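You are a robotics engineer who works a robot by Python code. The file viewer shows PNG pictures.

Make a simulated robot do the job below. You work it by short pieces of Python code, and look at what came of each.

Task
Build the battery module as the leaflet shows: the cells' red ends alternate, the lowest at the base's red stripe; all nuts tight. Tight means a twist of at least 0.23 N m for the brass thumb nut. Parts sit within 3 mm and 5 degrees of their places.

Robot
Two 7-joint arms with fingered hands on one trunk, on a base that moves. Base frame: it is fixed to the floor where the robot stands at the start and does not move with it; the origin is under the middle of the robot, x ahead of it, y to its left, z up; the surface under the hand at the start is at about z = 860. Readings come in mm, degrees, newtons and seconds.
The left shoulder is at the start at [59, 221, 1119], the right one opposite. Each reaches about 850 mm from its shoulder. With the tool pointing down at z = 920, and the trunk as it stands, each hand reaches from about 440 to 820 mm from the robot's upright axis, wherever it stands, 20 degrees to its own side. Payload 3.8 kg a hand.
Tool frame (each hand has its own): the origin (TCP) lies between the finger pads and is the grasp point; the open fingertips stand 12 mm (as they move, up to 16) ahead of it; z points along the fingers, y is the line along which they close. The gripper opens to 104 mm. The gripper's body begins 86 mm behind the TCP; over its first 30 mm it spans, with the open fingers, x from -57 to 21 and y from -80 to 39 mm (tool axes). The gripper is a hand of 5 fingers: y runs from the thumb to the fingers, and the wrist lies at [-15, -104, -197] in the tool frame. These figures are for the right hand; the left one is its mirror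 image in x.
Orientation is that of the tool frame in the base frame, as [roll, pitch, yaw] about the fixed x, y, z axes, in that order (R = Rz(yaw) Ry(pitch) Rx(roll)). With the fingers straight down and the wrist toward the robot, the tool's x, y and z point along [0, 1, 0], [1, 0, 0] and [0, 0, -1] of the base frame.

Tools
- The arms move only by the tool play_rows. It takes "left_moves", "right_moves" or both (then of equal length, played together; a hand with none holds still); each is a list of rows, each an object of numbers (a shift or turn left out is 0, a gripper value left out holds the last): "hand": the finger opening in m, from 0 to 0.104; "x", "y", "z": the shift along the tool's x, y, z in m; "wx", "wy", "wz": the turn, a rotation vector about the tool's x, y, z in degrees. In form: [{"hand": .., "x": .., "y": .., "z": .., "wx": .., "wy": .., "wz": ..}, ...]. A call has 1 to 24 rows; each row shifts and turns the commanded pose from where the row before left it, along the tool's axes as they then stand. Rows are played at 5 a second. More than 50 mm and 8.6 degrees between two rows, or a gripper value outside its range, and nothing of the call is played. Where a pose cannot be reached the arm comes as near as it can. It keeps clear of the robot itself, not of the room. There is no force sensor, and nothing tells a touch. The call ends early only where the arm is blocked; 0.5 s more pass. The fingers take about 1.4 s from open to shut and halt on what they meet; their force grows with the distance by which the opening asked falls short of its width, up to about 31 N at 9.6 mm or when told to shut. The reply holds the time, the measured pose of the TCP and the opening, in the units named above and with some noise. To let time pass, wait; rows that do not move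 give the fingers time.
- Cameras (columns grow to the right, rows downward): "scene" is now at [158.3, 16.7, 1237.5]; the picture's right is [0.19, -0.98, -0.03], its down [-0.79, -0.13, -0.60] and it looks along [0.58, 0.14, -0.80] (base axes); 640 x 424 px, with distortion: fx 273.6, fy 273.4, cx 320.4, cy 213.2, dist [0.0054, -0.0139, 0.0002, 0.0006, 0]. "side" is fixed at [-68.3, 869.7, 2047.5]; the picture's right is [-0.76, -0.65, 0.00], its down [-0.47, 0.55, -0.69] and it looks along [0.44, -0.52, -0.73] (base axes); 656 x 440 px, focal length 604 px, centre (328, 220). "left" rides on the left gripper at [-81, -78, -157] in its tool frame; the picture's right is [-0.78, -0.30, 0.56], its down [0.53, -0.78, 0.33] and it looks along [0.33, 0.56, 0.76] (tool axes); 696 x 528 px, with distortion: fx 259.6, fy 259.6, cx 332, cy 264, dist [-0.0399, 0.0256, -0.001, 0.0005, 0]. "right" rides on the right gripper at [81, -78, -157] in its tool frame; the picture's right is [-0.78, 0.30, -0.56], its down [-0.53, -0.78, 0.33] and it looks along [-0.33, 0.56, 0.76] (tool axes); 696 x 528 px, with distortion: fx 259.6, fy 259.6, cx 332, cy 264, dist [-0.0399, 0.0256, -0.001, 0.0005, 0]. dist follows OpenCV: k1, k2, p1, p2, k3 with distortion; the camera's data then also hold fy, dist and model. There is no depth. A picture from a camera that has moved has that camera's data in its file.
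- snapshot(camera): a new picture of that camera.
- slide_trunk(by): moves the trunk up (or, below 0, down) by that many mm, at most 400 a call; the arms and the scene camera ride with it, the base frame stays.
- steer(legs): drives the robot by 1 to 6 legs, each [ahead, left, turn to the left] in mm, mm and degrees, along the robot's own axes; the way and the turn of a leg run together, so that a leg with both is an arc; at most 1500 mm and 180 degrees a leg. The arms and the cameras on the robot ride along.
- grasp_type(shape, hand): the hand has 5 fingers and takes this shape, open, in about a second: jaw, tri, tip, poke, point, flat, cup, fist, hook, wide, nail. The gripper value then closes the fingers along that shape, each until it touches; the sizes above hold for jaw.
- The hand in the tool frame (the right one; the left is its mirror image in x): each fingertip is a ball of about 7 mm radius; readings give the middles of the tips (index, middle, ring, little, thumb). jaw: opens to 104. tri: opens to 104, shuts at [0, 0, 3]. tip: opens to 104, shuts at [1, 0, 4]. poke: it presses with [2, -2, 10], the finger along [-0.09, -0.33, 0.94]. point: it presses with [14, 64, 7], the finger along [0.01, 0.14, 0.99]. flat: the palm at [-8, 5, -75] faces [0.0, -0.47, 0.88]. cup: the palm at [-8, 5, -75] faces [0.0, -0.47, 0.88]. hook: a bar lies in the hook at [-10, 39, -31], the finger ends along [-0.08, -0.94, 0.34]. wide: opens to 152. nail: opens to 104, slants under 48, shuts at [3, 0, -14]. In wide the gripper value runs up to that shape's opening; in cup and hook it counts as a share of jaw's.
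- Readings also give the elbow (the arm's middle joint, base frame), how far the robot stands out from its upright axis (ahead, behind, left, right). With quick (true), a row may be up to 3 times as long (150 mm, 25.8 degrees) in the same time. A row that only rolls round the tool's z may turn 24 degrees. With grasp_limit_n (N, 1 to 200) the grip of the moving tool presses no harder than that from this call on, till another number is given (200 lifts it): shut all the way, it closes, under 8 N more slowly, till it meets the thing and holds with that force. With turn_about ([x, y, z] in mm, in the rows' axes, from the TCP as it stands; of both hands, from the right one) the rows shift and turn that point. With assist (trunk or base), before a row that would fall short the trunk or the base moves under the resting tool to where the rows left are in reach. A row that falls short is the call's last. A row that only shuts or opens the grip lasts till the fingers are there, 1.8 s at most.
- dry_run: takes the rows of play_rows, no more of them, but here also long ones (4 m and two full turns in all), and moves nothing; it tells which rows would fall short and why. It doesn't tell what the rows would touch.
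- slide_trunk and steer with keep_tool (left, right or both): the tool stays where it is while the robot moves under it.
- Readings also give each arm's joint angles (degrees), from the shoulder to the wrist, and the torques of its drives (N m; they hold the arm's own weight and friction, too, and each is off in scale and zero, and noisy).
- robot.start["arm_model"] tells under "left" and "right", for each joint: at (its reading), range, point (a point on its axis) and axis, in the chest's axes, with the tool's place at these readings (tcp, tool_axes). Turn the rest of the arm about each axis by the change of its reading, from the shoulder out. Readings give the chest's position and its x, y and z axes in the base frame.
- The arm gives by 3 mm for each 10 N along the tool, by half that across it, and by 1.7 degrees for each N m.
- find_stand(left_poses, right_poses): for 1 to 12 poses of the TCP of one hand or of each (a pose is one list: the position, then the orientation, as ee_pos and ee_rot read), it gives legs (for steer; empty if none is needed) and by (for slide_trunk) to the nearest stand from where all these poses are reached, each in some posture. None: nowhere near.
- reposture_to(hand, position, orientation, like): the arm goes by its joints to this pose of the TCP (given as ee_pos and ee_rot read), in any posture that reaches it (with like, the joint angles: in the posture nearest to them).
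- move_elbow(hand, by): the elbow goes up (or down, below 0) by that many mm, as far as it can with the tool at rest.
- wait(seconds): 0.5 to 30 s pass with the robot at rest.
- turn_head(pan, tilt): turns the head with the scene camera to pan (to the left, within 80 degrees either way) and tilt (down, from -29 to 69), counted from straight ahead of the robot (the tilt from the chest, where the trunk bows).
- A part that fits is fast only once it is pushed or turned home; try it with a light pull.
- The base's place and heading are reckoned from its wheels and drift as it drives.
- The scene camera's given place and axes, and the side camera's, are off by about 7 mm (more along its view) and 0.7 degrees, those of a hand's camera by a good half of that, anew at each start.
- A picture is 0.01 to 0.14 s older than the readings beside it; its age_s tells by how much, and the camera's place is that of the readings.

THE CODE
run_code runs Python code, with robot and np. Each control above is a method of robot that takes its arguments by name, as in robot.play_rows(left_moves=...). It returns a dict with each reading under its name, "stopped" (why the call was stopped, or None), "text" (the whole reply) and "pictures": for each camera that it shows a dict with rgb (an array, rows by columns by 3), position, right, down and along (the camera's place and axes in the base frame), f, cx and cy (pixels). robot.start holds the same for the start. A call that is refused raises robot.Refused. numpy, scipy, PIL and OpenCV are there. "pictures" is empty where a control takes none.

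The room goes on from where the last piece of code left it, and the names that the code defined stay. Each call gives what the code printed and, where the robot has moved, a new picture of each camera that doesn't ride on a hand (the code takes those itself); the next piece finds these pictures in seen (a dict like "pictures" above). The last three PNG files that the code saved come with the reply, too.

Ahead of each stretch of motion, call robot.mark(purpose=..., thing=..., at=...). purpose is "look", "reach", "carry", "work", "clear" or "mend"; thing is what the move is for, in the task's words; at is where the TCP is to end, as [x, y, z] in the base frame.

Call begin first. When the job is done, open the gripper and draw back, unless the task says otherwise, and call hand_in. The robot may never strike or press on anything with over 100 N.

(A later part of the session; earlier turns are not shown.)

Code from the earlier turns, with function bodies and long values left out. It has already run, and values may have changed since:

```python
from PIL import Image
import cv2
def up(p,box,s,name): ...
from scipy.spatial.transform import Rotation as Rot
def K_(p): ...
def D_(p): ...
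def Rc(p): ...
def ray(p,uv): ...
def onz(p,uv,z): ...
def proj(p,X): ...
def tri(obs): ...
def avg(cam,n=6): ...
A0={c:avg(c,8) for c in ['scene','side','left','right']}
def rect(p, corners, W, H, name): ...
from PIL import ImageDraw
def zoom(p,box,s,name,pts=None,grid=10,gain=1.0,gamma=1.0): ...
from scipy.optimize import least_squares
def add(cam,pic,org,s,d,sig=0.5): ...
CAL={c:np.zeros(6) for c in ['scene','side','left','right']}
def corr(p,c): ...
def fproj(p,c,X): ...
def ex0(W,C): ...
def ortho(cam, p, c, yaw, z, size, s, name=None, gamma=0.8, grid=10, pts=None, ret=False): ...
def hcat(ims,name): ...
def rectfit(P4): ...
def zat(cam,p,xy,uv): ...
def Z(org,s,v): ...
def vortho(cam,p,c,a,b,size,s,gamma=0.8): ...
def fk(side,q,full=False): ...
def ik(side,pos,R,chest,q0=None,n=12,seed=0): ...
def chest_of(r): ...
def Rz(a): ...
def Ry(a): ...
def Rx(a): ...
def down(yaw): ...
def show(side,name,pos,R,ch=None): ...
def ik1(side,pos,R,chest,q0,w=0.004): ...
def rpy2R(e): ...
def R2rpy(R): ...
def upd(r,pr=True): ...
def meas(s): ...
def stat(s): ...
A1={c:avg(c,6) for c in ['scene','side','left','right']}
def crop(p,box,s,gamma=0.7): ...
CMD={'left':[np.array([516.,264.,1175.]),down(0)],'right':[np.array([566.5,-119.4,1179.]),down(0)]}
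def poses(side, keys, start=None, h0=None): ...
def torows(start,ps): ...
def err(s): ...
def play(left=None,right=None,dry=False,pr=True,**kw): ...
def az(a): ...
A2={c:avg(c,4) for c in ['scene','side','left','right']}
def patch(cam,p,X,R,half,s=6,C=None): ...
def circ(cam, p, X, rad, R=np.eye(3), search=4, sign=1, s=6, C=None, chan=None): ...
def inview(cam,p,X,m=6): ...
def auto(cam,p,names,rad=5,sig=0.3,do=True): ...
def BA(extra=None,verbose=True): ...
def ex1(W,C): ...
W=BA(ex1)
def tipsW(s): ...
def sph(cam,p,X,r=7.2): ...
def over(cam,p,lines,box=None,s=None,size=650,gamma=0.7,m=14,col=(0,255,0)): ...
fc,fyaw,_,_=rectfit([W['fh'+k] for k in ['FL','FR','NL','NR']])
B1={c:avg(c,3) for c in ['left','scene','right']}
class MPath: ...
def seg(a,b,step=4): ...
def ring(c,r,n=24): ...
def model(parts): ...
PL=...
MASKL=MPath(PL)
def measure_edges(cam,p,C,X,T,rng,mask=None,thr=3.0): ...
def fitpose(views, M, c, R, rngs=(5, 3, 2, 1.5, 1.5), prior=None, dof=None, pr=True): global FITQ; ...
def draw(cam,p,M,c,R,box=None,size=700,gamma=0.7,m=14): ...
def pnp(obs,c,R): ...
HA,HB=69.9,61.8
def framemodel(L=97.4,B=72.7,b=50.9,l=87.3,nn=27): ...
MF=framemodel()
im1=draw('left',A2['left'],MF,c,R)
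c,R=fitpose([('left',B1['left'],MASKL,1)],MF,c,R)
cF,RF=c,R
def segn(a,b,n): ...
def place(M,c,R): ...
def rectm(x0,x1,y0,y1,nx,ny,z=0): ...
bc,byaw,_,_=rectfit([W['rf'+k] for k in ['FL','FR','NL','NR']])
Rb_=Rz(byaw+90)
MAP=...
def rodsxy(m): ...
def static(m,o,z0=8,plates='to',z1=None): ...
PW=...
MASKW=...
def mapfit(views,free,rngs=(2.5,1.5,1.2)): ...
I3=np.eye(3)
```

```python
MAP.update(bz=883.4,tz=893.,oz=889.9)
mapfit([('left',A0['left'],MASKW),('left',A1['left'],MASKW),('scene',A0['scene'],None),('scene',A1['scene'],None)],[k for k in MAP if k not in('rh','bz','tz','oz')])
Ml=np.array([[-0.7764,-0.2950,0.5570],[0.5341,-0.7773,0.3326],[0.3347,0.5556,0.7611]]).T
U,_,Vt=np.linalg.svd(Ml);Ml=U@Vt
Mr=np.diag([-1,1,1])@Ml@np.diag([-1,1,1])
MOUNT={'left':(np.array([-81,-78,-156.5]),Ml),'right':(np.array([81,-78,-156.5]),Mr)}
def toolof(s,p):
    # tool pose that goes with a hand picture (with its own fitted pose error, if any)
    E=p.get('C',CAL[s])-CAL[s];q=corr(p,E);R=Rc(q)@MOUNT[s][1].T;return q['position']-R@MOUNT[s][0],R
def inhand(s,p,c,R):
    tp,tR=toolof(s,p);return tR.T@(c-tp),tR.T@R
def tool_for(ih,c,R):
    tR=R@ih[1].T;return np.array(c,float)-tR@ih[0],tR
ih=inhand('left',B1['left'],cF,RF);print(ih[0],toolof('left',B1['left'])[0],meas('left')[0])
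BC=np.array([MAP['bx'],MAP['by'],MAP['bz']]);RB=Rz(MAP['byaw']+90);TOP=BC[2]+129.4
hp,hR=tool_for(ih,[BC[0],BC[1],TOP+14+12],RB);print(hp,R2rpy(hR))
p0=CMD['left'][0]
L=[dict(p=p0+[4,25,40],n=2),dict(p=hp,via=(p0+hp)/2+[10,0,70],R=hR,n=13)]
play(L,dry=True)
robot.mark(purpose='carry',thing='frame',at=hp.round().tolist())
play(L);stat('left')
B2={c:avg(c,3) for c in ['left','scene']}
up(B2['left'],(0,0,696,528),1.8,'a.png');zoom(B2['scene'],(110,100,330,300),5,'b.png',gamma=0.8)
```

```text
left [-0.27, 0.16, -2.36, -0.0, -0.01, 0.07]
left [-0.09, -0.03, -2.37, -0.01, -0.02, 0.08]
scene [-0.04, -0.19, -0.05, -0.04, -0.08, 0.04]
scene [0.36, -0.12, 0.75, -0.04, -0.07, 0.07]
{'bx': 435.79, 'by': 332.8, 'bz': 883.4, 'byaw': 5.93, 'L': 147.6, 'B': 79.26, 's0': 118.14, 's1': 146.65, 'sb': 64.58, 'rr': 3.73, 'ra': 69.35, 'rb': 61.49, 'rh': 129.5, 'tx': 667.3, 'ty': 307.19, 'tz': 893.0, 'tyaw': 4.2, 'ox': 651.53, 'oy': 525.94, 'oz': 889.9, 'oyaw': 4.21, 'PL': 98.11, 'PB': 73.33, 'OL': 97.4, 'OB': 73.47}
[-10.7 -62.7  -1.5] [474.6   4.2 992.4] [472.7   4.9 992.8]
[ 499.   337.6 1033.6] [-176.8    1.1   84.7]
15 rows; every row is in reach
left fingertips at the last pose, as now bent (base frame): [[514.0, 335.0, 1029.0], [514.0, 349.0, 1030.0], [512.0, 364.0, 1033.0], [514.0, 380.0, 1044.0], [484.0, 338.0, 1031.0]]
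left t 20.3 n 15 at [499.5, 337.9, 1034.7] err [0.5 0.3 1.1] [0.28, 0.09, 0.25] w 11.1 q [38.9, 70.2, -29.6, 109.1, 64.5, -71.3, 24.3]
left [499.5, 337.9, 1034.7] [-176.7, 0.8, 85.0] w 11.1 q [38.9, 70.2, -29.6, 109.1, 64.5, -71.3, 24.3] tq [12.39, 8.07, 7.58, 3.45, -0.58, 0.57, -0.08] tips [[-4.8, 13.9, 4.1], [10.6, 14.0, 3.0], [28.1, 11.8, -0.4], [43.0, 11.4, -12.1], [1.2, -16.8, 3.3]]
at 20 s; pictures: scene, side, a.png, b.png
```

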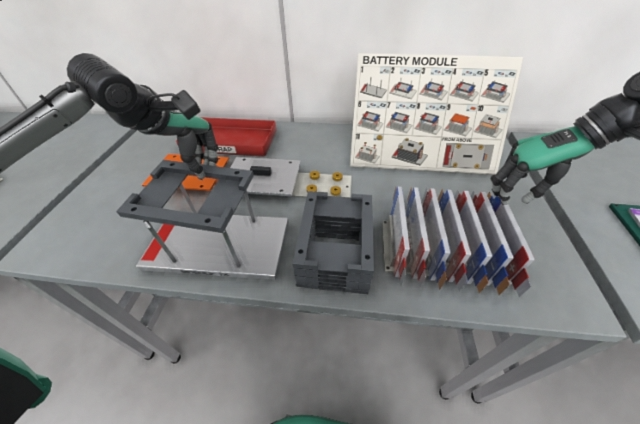

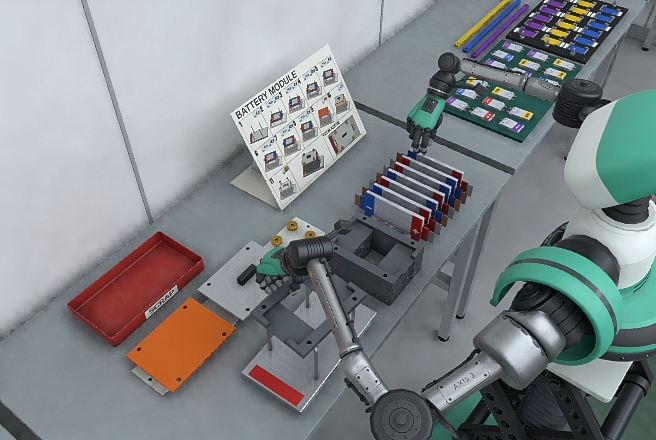

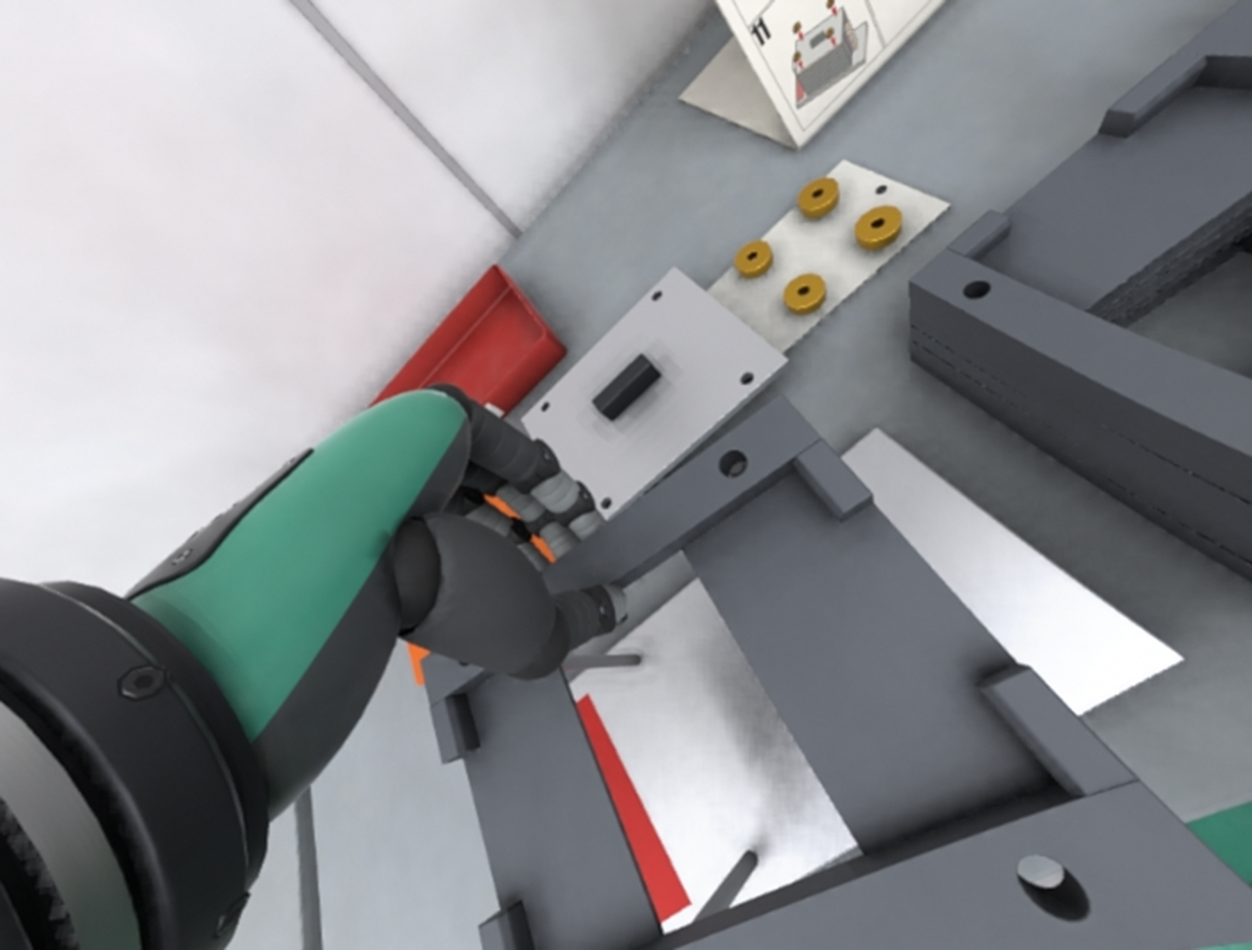

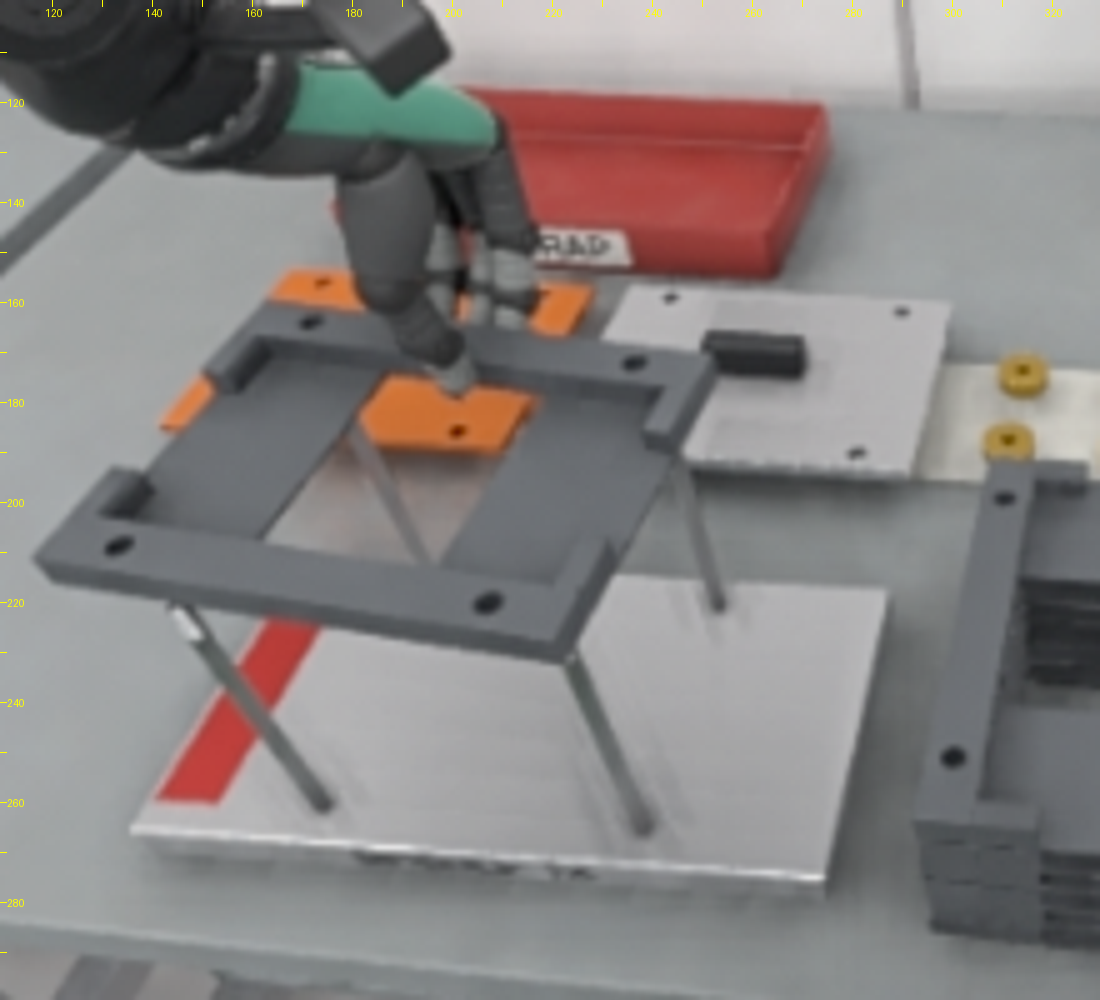

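```python
auto('left',B2['left'],['thFL','thFR','thNL','thNR'],sig=0.3)
auto('left',B2['left'],['nNR','nFR','nNL','nFL','nbS'],rad=3.7,sig=0.4)
add('left',B2['left'],(0,0),1.8,dict(bFR=(877,428),bNR=(1184,659),rfFL=(634,660),rfNL=(750,859),sNR=(690,904),sFR=(587,694),nbFR=(845,160),nbNR=(949,204),tcFR=(674,268),tcNR=(788,361)),0.5)
add('scene',B2['scene'],(110,100),5,dict(bFR=(888,590),bNR=(826,878),bNL=(131,827),rfNL=(325,804),rfNR=(645,827),rfFR=(718,606),sNL=(155,797),sNR=(218,802),thNR=(856,453),thFR=(902,312),thFL=(671,298),ohNR=(457,431),nFL=(1022,370),nNL=(1008,440)),0.4)
def ex1(W,C):
    r=ex0(W,C)
    for pre,(a,l) in dict(fh=(140,124),rt=(124,140),rf=(124,140),th=(124,140),oh=(124,140)).items():
        P4=[W[pre+k] for k in ['FL','FR','NL','NR']]
        r+=[(np.linalg.norm(P4[0]-P4[2])-a)/.3,(np.linalg.norm(P4[1]-P4[3])-a)/.3,(np.linalg.norm(P4[0]-P4[1])-l)/.3,(np.linalg.norm(P4[2]-P4[3])-l)/.3,(np.linalg.norm(P4[0]-P4[3])-np.linalg.norm(P4[1]-P4[2]))/.3]
    return r
W=BA(ex1)
for pre in ['fh','rt','th','oh','n','b']:
    print(pre,rectfit([W[pre+k] for k in ['FL','FR','NL','NR']]))
```

```text
left thFL [-0.3 -1.5  0. ] 2.15 | left thFR [-0.7 -0.2  0. ] 2.2 | left thNL [ 0.5 -0.8  0. ] 2.39 | left thNR [ 0.  -0.2  0. ] 2.58 | 
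left nNR [-0.7  0.5  0. ] 2.37 | left nFR [-0.8  0.3  0. ] 2.09 | left nNL [0.  0.2 0. ] 2.27 | left nFL [-0.8 -0.3  0. ] 2.14 | left nbS [-0.7  0.5  0. ] 2.9 | 
scene rms 0.24 [-0.04, -0.03, -0.07, -0.02, -0.03, 0.02] []
left rms 0.21 [-0.38, -0.0, 0.06, 0.02, 0.01, 0.08] []
right rms 0.17 [0.05, -0.39, 0.27, 0.05, -0.0, -0.05] []
side rms 0.29 [-0.05, -0.02, -0.02, 0.0, -0.0, -0.01] [('wFR', array([ 0.7, -1.3]))]
left rms 0.29 [0.6, -0.16, 0.29, 0.03, 0.01, 0.02] []
right rms 0.46 [0.01, 0.33, -0.39, -0.05, 0.03, 0.06] [('nNR', array([-1.2,  0.1]))]
scene rms 0.2 [0.02, -0.06, 0.29, 0.01, 0.01, 0.01] []
left rms 0.22 [0.01, 0.25, -0.33, -0.03, -0.03, -0.09] []
scene rms 0.21 [-0.09, 0.07, -0.16, -0.01, 0.01, -0.02] []
scene [-5.61, -0.8, 6.88, -0.74, -0.36, 0.21]
side [-2.19, -0.77, -1.64, 0.08, -0.03, -0.19]
left [2.81, 1.32, 0.67, 0.12, -0.08, 0.07]
right [0.83, -0.7, -3.74, 0.01, 0.23, 0.1]
fh (array([470.1,  67.4, 963.2]), np.float64(3.7281411503482063), np.float64(139.99293146010058), np.float64(123.95578308247673))
rt (array([ 437.2,  335.1, 1011.6]), np.float64(5.883613886131623), np.float64(123.98312960176553), np.float64(139.93718619572232))
th (array([668.8, 307.9, 891.3]), np.float64(4.335011943249834), np.float64(123.96432627576978), np.float64(139.96147980130502))
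oh (array([652.7, 527.5, 888.2]), np.float64(4.121153574223063), np.float64(123.99300579809885), np.float64(139.99303024886873))
n (array([681.9, 131.2, 879.6]), np.float64(4.314361902434687), np.float64(60.06614143452518), np.float64(64.88433783955125))
b (array([437.2, 334.8, 881.8]), np.float64(6.02922655326841), np.float64(157.18284881777055), np.float64(297.68961521401513))
at 20 s; pictures: none, as the robot has not moved
```

```python
HA,HB=70.,62.
MF=framemodel(L=97.6,B=73.0,b=51,l=86)
MAP.update(bx=437.2,by=335.1,bz=881.8,byaw=5.9,ra=70.,rb=62.,tx=668.8,ty=307.9,tz=891.3,tyaw=4.3,ox=652.7,oy=527.5,oz=888.2,oyaw=4.2,rr=3.8)
mapfit([('left',A0['left'],MASKW),('left',A1['left'],MASKW),('scene',A0['scene'],None),('scene',A1['scene'],None)],['L','B','s0','s1','sb','rr','PL','PB','OL','OB','byaw'])
BC=np.array([MAP['bx'],MAP['by'],MAP['bz']]);RB=Rz(MAP['byaw']+90);TOP=1011.6
def occl(o,X,c,R,th=14,L=101,B=76,win=True):
    # is the sight line from o to X cut by the held frame?
    a=(o-c)@R;b=(X-c)@R;hit=np.zeros(len(X),bool)
    for z in(0,-th):
        t=(z-a[2])/(b[:,2]-a[2]);q=a+(b-a)*t[:,None]
        h=(t>0)&(t<1)&(np.abs(q[:,0])<L)&(np.abs(q[:,1])<B)
        if win: h&=~((np.abs(q[:,0])<32)&(np.abs(q[:,1])<48))
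        hit|=h
    return hit
def locate(cam,p,mask=None,held=None,rngs=(3,1.5,1.2),plates='to',z0=8,extra=None,stack=None,pr=True,**kw):
    X,T=static(MAP,p['position'],z0=z0,plates=plates)
    if extra is not None: X,T=model([(X,T),extra])
    v=np.ones(len(X),bool)
    if held: v&=~occl(p['position'],X,*held,**kw)
    if stack: v&=~occl(p['position'],X,BC+[0,0,stack],RB,th=stack-0.5,win=False)
    X,T=X[v],T[v];E=np.zeros(6)
    for rng in rngs:
        ok,uv,nr=measure_edges(cam,p,CAL[cam]+E,X,T,rng,mask)
        f=lambda e:np.r_[((fproj(p,CAL[cam]+e,X[ok])-uv[ok])*nr[ok]).sum(1),0.6*e/[.8,.8,.8,.1,.1,.1]]
        s=least_squares(f,E,loss='soft_l1',f_scale=0.3);E=s.x
    p['C']=CAL[cam]+E;p['vis']=(X[ok],T[ok])
    if pr: print('loc',cam,ok.sum(),np.median(np.abs(s.fun)).round(2),E.round(2).tolist())
def rel(c,R): return (c-BC).round(2).tolist(),np.degrees(Rot.from_matrix(R@RB.T).as_rotvec()).round(2).tolist()
c,R=pnp([('left',B2['left'],[-HA,-HB,0],np.array([733,463])/1.8-.2),('left',B2['left'],[-HA,HB,0],np.array([1053,887])/1.8-.2)]+
 [('scene',B2['scene'],X,Z((110,100),5,v)) for X,v in[([HA,HB,0],(119,546)),([-HA,HB,0],(488,603)),([-HA,-HB,0],(635,363)),([HA,-HB,0],(311,322))]],BC+[0,0,155],RB)
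locate('left',B2['left'],MASKL,(c,R));locate('scene',B2['scene'],None,(c,R))
c1_,R1_=fitpose([('left',B2['left'],MASKL,1)],MF,c,R);print(rel(c1_,R1_))
c2_,R2_=fitpose([('scene',B2['scene'],None,1)],MF,c1_,R1_,rngs=(2,1.5,1));print(rel(c2_,R2_))
cF,RF=fitpose([('left',B2['left'],MASKL,1),('scene',B2['scene'],None,1)],MF,c1_,R1_,rngs=(2,1.5,1));print(rel(cF,RF))
ih=inhand('left',B2['left'],cF,RF);print(ih[0],R2rpy(ih[1]))
def both(cam,p,M,c,R,**kw): return draw(cam,p,model([p['vis'],place(M,c,R)]),np.zeros(3),I3,**kw)
hcat([both('left',B2['left'],MF,cF,RF),both('scene',B2['scene'],MF,cF,RF)],'a.png')
```

```text
left [-0.49, -0.38, -0.24, 0.0, 0.02, 0.16]
left [-0.23, -0.47, -0.36, 0.01, -0.0, 0.18]
scene [-0.46, -2.0, -0.79, -0.2, -0.02, 0.06]
scene [-0.15, -2.87, 0.03, -0.21, -0.03, 0.1]
{'bx': 437.2, 'by': 335.1, 'bz': 881.8, 'byaw': 5.84, 'L': 148.9, 'B': 79.39, 's0': 118.06, 's1': 146.52, 'sb': 64.76, 'rr': 3.75, 'ra': 70.0, 'rb': 62.0, 'rh': 129.5, 'tx': 668.8, 'ty': 307.9, 'tz': 891.3, 'tyaw': 4.3, 'ox': 652.7, 'oy': 527.5, 'oz': 888.2, 'oyaw': 4.2, 'PL': 98.27, 'PB': 73.41, 'OL': 97.85, 'OB': 73.76}
loc left 217 0.24 [-0.8, -0.56, -1.24, -0.12, -0.0, 0.18]
loc scene 446 0.15 [-0.27, -3.37, 0.11, -0.25, -0.04, 0.12]
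fit [(185, 0.15)] c [434.93, 341.05, 1037.89] rpy [-1.45, -0.82, 89.48]
([-2.27, 5.95, 156.09], [0.89, -1.41, -6.37])
fit [(358, 0.14)] c [435.47, 341.65, 1037.64] rpy [-1.58, -0.69, 89.6]
([-1.73, 6.55, 155.84], [0.76, -1.54, -6.25])
fit [(179, 0.21), (359, 0.17)] c [434.97, 341.05, 1038.01] rpy [-1.42, -0.74, 89.51]
([-2.23, 5.95, 156.21], [0.8, -1.38, -6.34])
[ -1.7 -65.4   0.9] [175.    1.2  -4.8]
at 20 s; pictures: a.png
```

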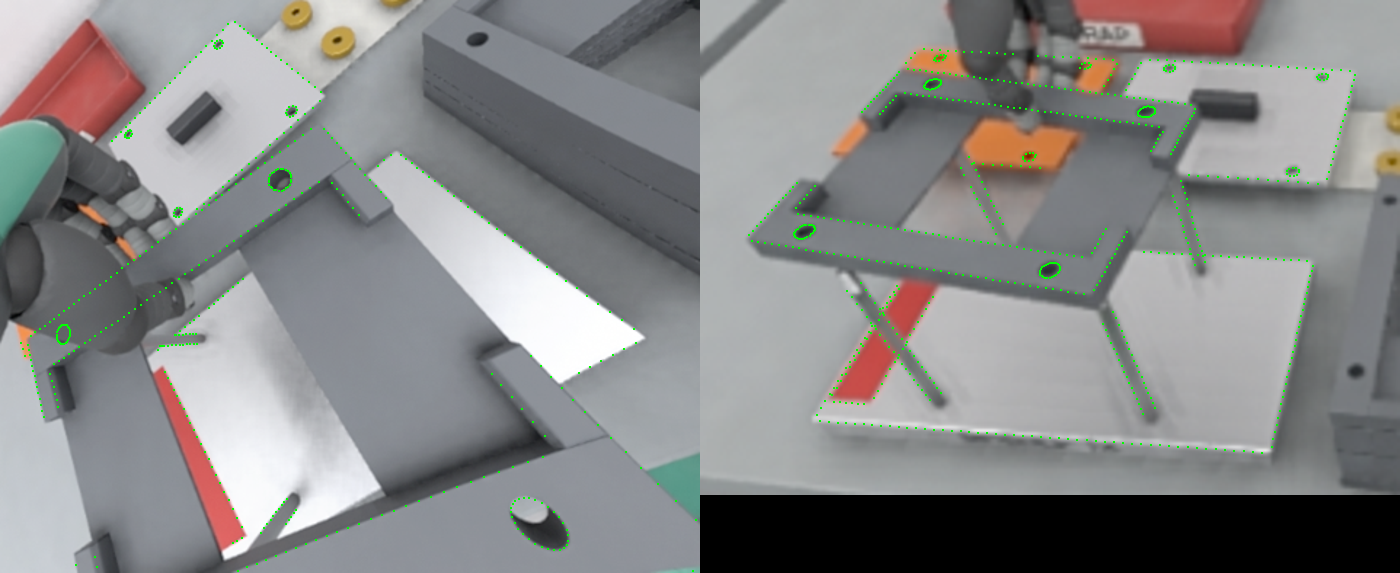

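```python
def orthoC(cam,p,c,R,size,s,M=None,C=None,gamma=0.8):
    H,Wd=int(size[1]*s),int(size[0]*s);j,i=np.meshgrid(np.arange(Wd),np.arange(H))
    X=np.array(c)+((Wd/2-j)/s)[...,None]*R[:,0]+((i-H/2)/s)[...,None]*R[:,1]
    uv=np.clip(fproj(p,p.get('C',CAL[cam]) if C is None else C,X.reshape(-1,3)),-999,1999).reshape(H,Wd,2).astype(np.float32)
    im=Image.fromarray((255*(cv2.remap(p['rgb'],uv[...,0],uv[...,1],cv2.INTER_CUBIC)/255.)**gamma).astype(np.uint8));d=ImageDraw.Draw(im)
    if M is not None:
        for q in M[0]: x,y=Wd/2-q[0]*s,H/2+q[1]*s;d.rectangle([x-.5,y-.5,x+.5,y+.5],fill=(0,200,0))
    return im
def vcat(ims,name=None):
    H=sum(i.height for i in ims);o=Image.new('RGB',(max(i.width for i in ims),H));y=0
    for i in ims:o.paste(i,(0,y));y+=i.height
    if name:o.save(name)
    return o
Mb=model([rectm(-148.8,148.8,-78.5,78.5,50,30),rectm(116.2,144.5,-64.3,64.3,6,22)]+[ring([a*70,b*62,0],4,12) for a in(1,-1) for b in(1,-1)])
vcat([orthoC('left',A0['left'],BC,RB,(320,180),3.6,Mb,CAL['left']),orthoC('left',B2['left'],BC,RB,(320,180),3.6,Mb,CAL['left'])],'a.png')
vcat([orthoC('scene',A0['scene'],BC,RB,(320,180),3.6,Mb,CAL['scene']),orthoC('scene',B2['scene'],BC,RB,(320,180),3.6,Mb,CAL['scene'])],'b.png')
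```

```text
at 20 s; pictures: a.png, b.png
```

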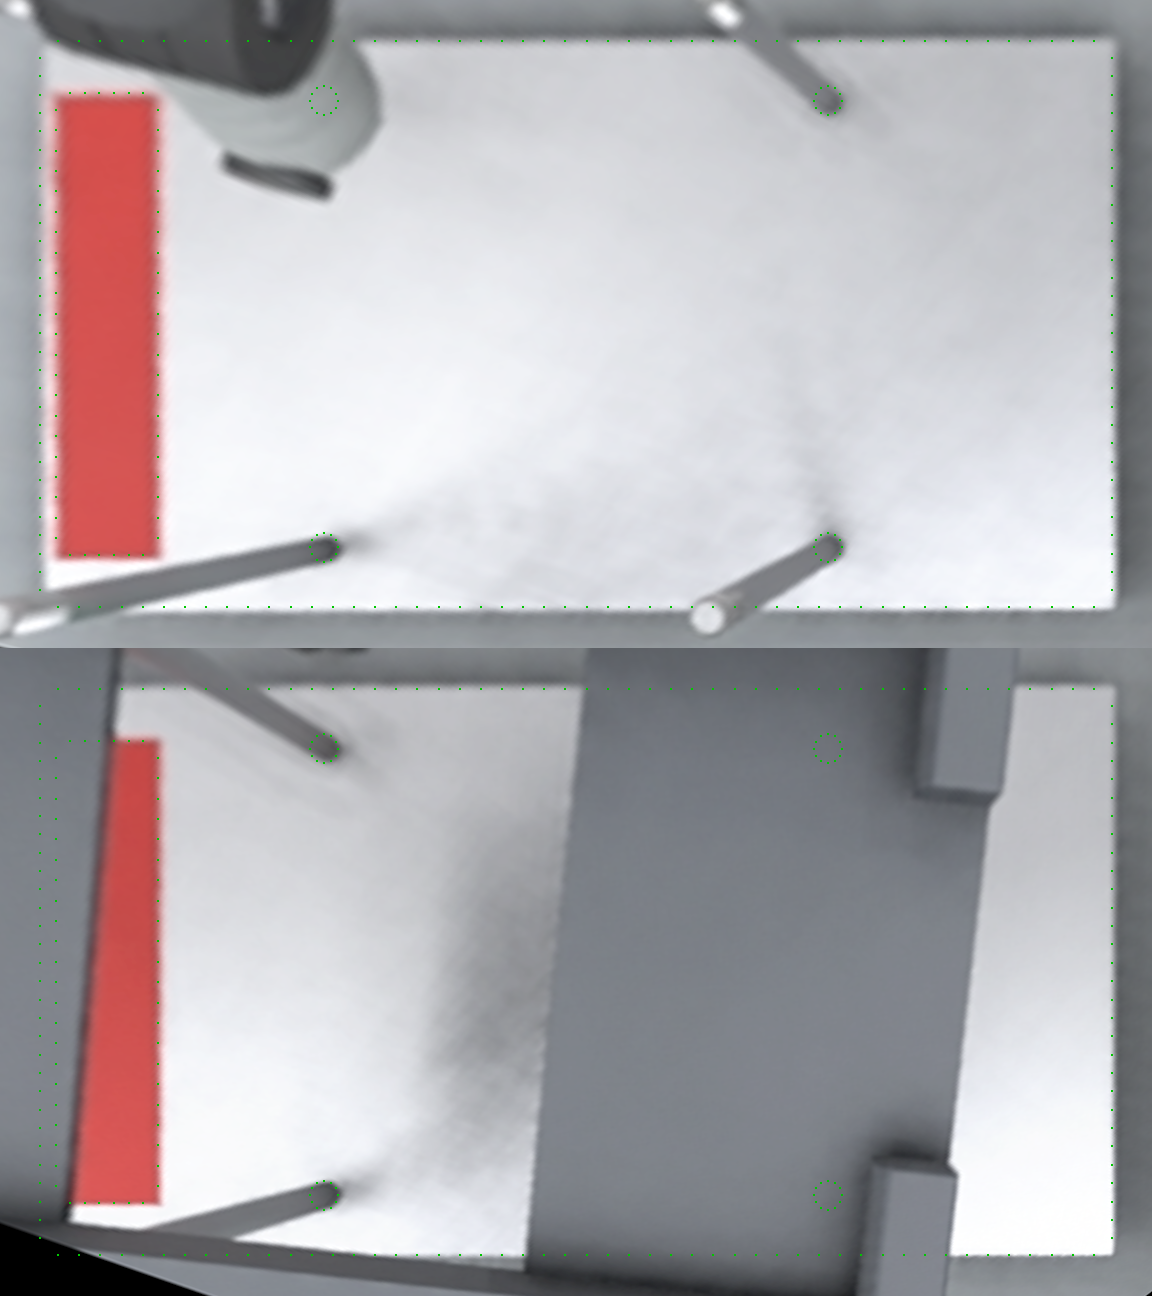

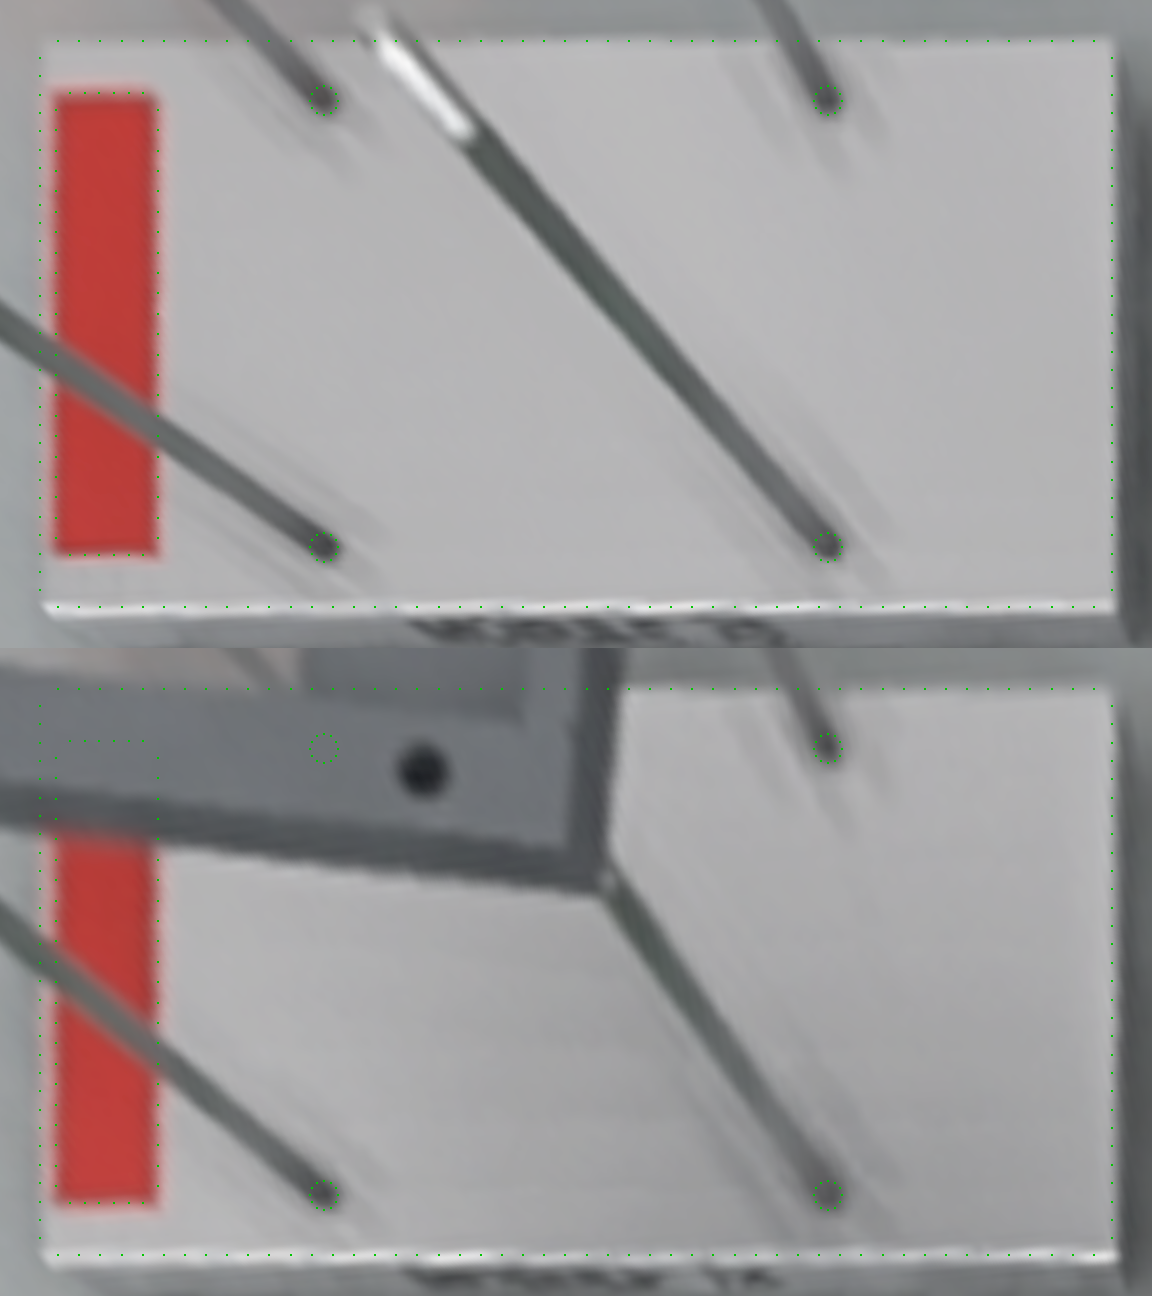

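```python
def rectv(m0,m1,n0,n1,nx,ny,ol):
    # only edges whose side face is turned away from the camera (at ol in the thing's frame); far away when hidden
    ps=[]
    for a,b,n,vis in[([m0+2,n0,0],[m1-2,n0,0],nx,ol[1]>n0),([m0+2,n1,0],[m1-2,n1,0],nx,ol[1]<n1),([m0,n0+2,0],[m0,n1-2,0],ny,ol[0]>m0),([m1,n0+2,0],[m1,n1-2,0],ny,ol[0]<m1)]:
        if vis: ps.append(segn(a,b,n))
    return model(ps)
def static(m,o,z0=8,plates='to',z1=None):
    c=np.array([m['bx'],m['by'],m['bz']]);R=Rz(m['byaw']+90)
    ps=[place(rectv(-m['L'],m['L'],-m['B'],m['B'],40,26,(o-BC)@RB),c,R),place(rectm(m['s0'],m['s1'],-m['sb'],m['sb'],8,22),c,R)]
    for q in rodsxy(m):
        d=(q-o)[:2];d/=np.linalg.norm(d);nn=np.array([-d[1],d[0],0])
        for sg in(1,-1): ps.append(segn(q+sg*m['rr']*nn+[0,0,z0],q+sg*m['rr']*nn+[0,0,z1 or 112],20))
    for k,l,b,c0 in[('t','PL','PB',[669,308,891]),('o','OL','OB',[653,527,888])]:
        if k in plates:
            M=model([rectv(-m[l],m[l],-m[b],m[b],16,12,(o-c0)@Rz(94.3))]+[ring([sx*HA,sy*HB,0],4.8,10) for sx in(1,-1) for sy in(1,-1)])
            ps.append(place(M,[m[k+'x'],m[k+'y'],m[k+'z']],Rz(m[k+'yaw']+90)))
    return model(ps)
def mapfit(views,free,rngs=(1.5,1.2,1.0)):
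    E=np.zeros((len(views),6))
    for rng in rngs:
        D=[]
        for k,(cam,p,mask,held) in enumerate(views):
            X,T=static(MAP,p['position']);ok,uv,nr=measure_edges(cam,p,CAL[cam]+E[k],X,T,rng,mask)
            if held: ok&=~occl(p['position'],X,*held)
            e=((fproj(p,CAL[cam]+E[k],X)-uv)*nr).sum(1);D.append((ok,uv,nr,1/np.sqrt(1+(e/(0.5*rng))**2)))
        def f(x):
            m=dict(MAP);m.update({n:MAP[n]+v for n,v in zip(free,x)});Ee=x[len(free):].reshape(-1,6);r=[x[:len(free)]*0.5]
            for k,(cam,p,mask,held) in enumerate(views):
                ok,uv,nr,w=D[k];X,T=static(m,p['position']);r.append(w[ok]*((fproj(p,CAL[cam]+Ee[k],X[ok])-uv[ok])*nr[ok]).sum(1))
                r.append(0.8*Ee[k]/[.7,.7,.7,.08,.08,.08])
            return np.concatenate(r)
        s=least_squares(f,np.r_[np.zeros(len(free)),E.ravel()],method='lm')
        MAP.update({n:MAP[n]+v for n,v in zip(free,s.x)});E=s.x[len(free):].reshape(-1,6)
    for k,(cam,p,mask,_) in enumerate(views): p['C']=CAL[cam]+E[k];print(cam,E[k].round(2).tolist())
    print({k:round(float(v),2) for k,v in MAP.items()})
MAP.update(by=334.7,byaw=5.92,L=149.,B=79.2,s0=116.3,s1=145.,sb=64.4,PL=97.7,PB=73.2,OL=97.7,OB=73.2)
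mapfit([('left',A0['left'],MASKW,None),('left',A1['left'],MASKW,None),('left',B2['left'],MASKL,(cF,RF)),('scene',A0['scene'],None,None),('scene',A1['scene'],None,None),('scene',B2['scene'],None,(cF,RF))],[k for k in MAP if k not in('rh','ra','rb')])
BC=np.array([MAP['bx'],MAP['by'],MAP['bz']]);RB=Rz(MAP['byaw']+90);TOP=BC[2]+129.7
def locate(cam,p,mask=None,held=None,rngs=(3,1.5,1.2,1.0),plates='to',z0=8,extra=None,stack=None,pr=True,**kw):
    X,T=static(MAP,p['position'],z0=z0,plates=plates)
    if extra is not None: X,T=model([(X,T),extra])
    v=np.ones(len(X),bool)
    if held: v&=~occl(p['position'],X,*held,**kw)
    if stack: v&=~occl(p['position'],X,BC+[0,0,stack],RB,th=stack-0.5,win=False)
    X,T=X[v],T[v];E=np.zeros(6)
    for rng in rngs:
        ok,uv,nr=measure_edges(cam,p,CAL[cam]+E,X,T,rng,mask)
        for it in range(2):
            g=lambda e:((fproj(p,CAL[cam]+e,X[ok])-uv[ok])*nr[ok]).sum(1)
            w=1/np.sqrt(1+(g(E)/(0.4*rng))**2)
            s=least_squares(lambda e:np.r_[w*g(e),0.8*e/[.8,.8,.8,.08,.08,.08]],E,method='lm');E=s.x
    p['C']=CAL[cam]+E;p['vis']=(X[ok],T[ok])
    if pr: print('loc',cam,ok.sum(),np.median(np.abs(g(E))).round(2),E.round(2).tolist())
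locate('left',B2['left'],MASKL,(cF,RF));locate('scene',B2['scene'],None,(cF,RF))
c1_,R1_=fitpose([('left',B2['left'],MASKL,1)],MF,cF,RF,rngs=(2,1.5,1));print(rel(c1_,R1_))
c2_,R2_=fitpose([('scene',B2['scene'],None,1)],MF,c1_,R1_,rngs=(2,1.5,1));print(rel(c2_,R2_))
cF,RF=fitpose([('left',B2['left'],MASKL,1),('scene',B2['scene'],None,1)],MF,c1_,R1_,rngs=(2,1.5,1));print(rel(cF,RF))
hcat([both('left',B2['left'],MF,cF,RF),both('scene',B2['scene'],MF,cF,RF)],'a.png')
```

```text
left [-0.25, -0.06, 0.23, 0.02, 0.01, 0.04]
left [-0.1, -0.1, 0.26, 0.03, 0.01, 0.04]
left [-0.2, 0.51, -0.26, 0.0, -0.03, -0.01]
scene [0.29, 0.18, -0.18, -0.01, -0.0, -0.02]
scene [0.24, -0.04, -0.0, -0.01, 0.01, -0.01]
scene [0.18, 0.03, 0.04, -0.01, 0.0, -0.0]
{'bx': 437.3, 'by': 334.88, 'bz': 881.1, 'byaw': 5.93, 'L': 148.64, 'B': 79.25, 's0': 116.97, 's1': 145.5, 'sb': 64.71, 'rr': 3.76, 'ra': 70.0, 'rb': 62.0, 'rh': 129.5, 'tx': 669.1, 'ty': 307.97, 'tz': 890.89, 'tyaw': 4.28, 'ox': 653.01, 'oy': 527.67, 'oz': 887.57, 'oyaw': 4.32, 'PL': 98.01, 'PB': 73.4, 'OL': 96.74, 'OB': 73.61}
loc left 181 0.18 [-0.19, 0.52, -0.29, 0.0, -0.04, -0.01]
loc scene 307 0.11 [0.23, 0.01, 0.01, -0.01, -0.0, -0.0]
fit [(180, 0.16)] c [434.74, 341.16, 1036.38] rpy [-1.59, -0.7, 89.59]
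([-2.57, 6.28, 155.27], [0.78, -1.55, -6.35])
fit [(359, 0.14)] c [434.32, 340.69, 1036.45] rpy [-1.84, -0.62, 89.66]
([-2.98, 5.81, 155.35], [0.71, -1.81, -6.28])
fit [(181, 0.18), (359, 0.16)] c [434.63, 341.16, 1036.17] rpy [-1.9, -0.62, 89.57]
([-2.68, 6.28, 155.06], [0.71, -1.87, -6.36])
at 20 s; pictures: a.png
```

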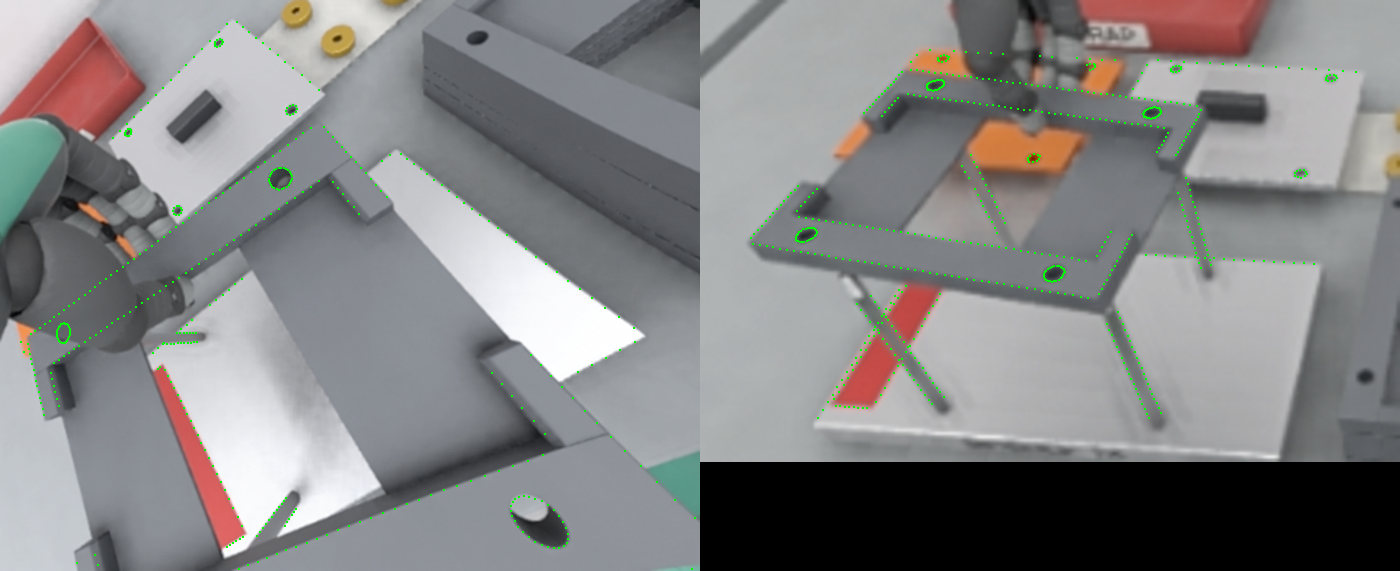

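```python
def shift_to(s,c,R,ct,Rt):
    dR=Rt@R.T;p,Rc0=CMD[s];return np.array(ct,float)+dR@(p-c),dR@Rc0
def check(ih,M=MF,stack=None,plates='to',th=14,win=True,pic=True,rngs=(5,3,2,1.5,1)):
    global PL_,PS_
    PL_=avg('left',2);PS_=avg('scene',2)
    tp,tR=toolof('left',PL_);c,R=tp+tR@ih[0],tR@ih[1]
    c,R=fitpose([('left',PL_,MASKL,1)],M,c,R,rngs=rngs,pr=False)
    z0=8+(stack or 0)
    locate('left',PL_,MASKL,(c,R),stack=stack,z0=z0,plates=plates,th=th,win=win);locate('scene',PS_,None,(c,R),stack=stack,z0=z0,plates=plates,th=th,win=win)
    c1,R1=fitpose([('left',PL_,MASKL,1)],M,c,R,rngs=(3,2,1.5,1),pr=False);print('left ',rel(c1,R1),FITQ)
    c2,R2=fitpose([('scene',PS_,None,1)],M,c1,R1,rngs=(2,1.5,1),pr=False);print('scene',rel(c2,R2),FITQ)
    c,R=fitpose([('left',PL_,MASKL,1),('scene',PS_,None,1)],M,c1,R1,rngs=(1.5,1),pr=False);print('both ',rel(c,R))
    if pic: hcat([both('left',PL_,M,c,R),both('scene',PS_,M,c,R)],'a.png')
    return c,R,inhand('left',PL_,c,R)
ih=inhand('left',B2['left'],cF,RF)
p,R=shift_to('left',cF,RF,[BC[0],BC[1],TOP+14+4],RB)
robot.mark(purpose='carry',thing='frame',at=p.round().tolist())
play([dict(p=p,R=R,n=4)]);stat('left')
cF,RF,ih=check(ih)
```

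```text
left t 21.5 n 4 at [502.0, 338.4, 1024.0] err [ 0.5 -0.  -0.1] [-0.05, 0.08, -0.16] w 11.1 q [39.6, 68.0, -30.7, 107.8, 61.2, -74.0, 30.5]
left [502.0, 338.4, 1024.0] [-174.9, 1.9, 91.0] w 11.1 q [39.6, 68.0, -30.7, 107.8, 61.2, -74.0, 30.5] tq [12.49, 7.92, 7.38, 3.75, -0.42, 0.51, -0.08] tips [[-4.8, 13.9, 4.1], [10.6, 14.0, 3.0], [28.1, 11.8, -0.4], [43.0, 11.4, -12.1], [1.2, -16.8, 3.3]]
loc left 150 0.13 [0.26, 0.17, 0.53, 0.02, 0.01, 0.06]
loc scene 303 0.11 [0.29, -0.01, 0.1, -0.01, 0.0, -0.02]
left  ([0.08, 0.57, 146.9], [-0.2, 0.26, -0.15]) [(180, 0.15)]
scene ([-0.15, -0.12, 146.51], [-0.19, -0.05, -0.1]) [(356, 0.15)]
both  ([-0.09, 0.32, 146.57], [-0.21, -0.19, -0.15])
at 21 s; pictures: scene, side, a.png
```

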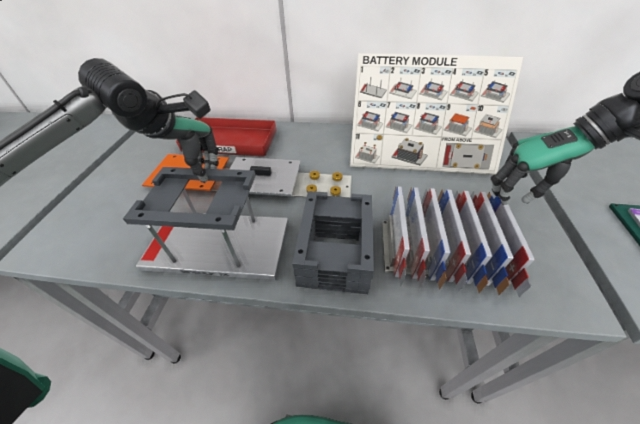

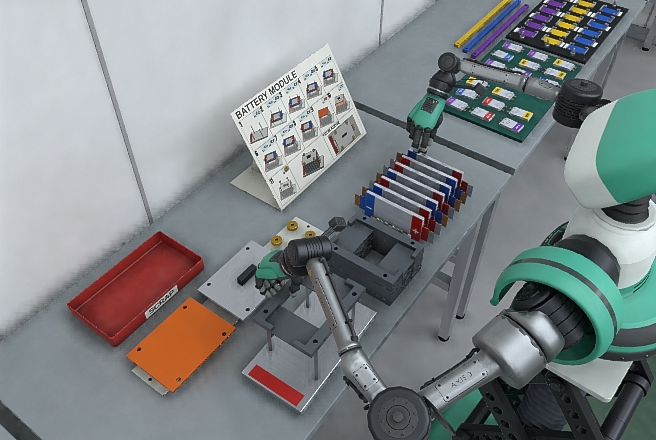

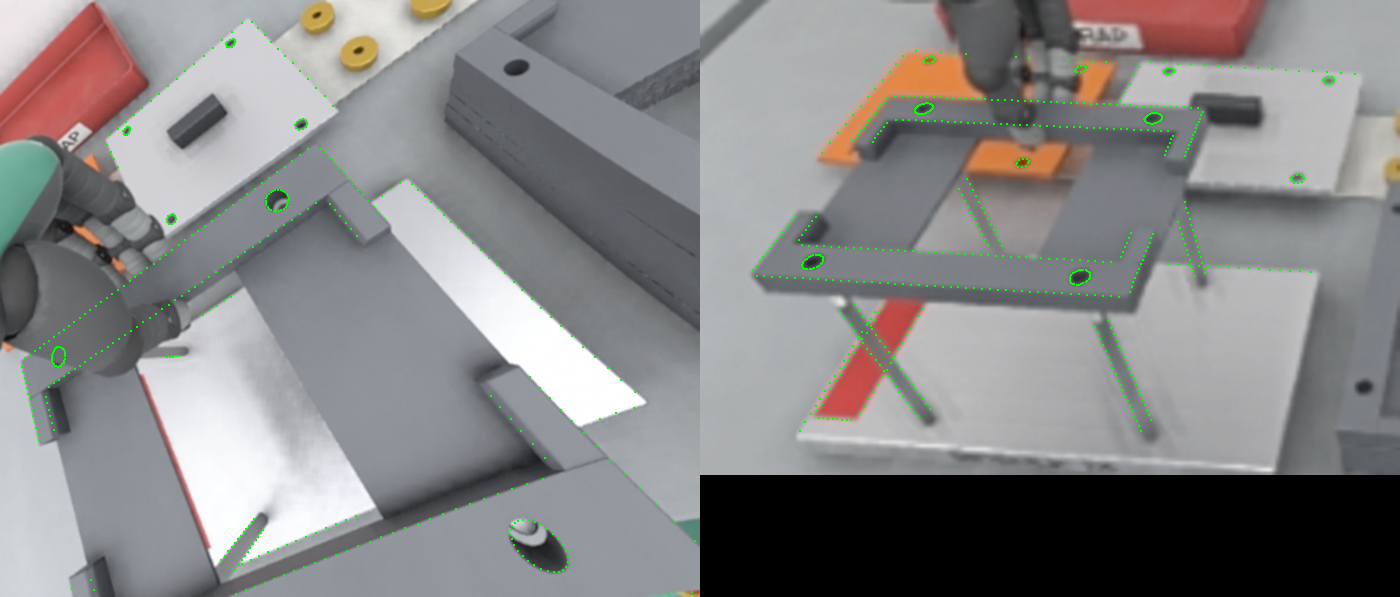

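```python
p=CMD['left'][0]+[0.1,-0.3,-10]
robot.mark(purpose='carry',thing='frame',at=[p[0],p[1],892])
play([dict(p=p,n=4)]);stat('left')
cF,RF,ih=check(ih)
```

```text
left t 22.5 n 4 at [501.9, 338.5, 1013.0] err [ 0.3  0.4 -1.1] [-0.05, 0.08, -0.16] w 10.6 q [38.4, 68.2, -31.0, 107.7, 60.7, -72.6, 30.6]
left [501.9, 338.5, 1013.0] [-174.9, 1.9, 91.0] w 10.6 q [38.4, 68.2, -31.0, 107.7, 60.7, -72.6, 30.6] tq [11.71, 8.81, 7.68, 4.27, -0.58, 0.67, 0.0] tips [[-4.8, 13.9, 4.1], [12.0, 14.0, 3.8], [28.1, 11.8, -0.4], [43.0, 11.4, -12.1], [1.2, -16.8, 3.3]]
loc left 129 0.15 [0.49, 0.67, -0.63, -0.03, 0.05, 0.02]
loc scene 306 0.13 [0.28, 0.01, 0.09, -0.01, -0.0, -0.01]
left  ([-0.27, 0.04, 137.18], [0.1, 0.44, 0.39]) [(181, 0.15)]
scene ([-0.56, -0.25, 137.09], [-0.02, 0.02, 0.41]) [(363, 0.18)]
both  ([-0.42, 0.04, 136.94], [0.04, -0.02, 0.37])
at 23 s; pictures: scene, side, a.png
```

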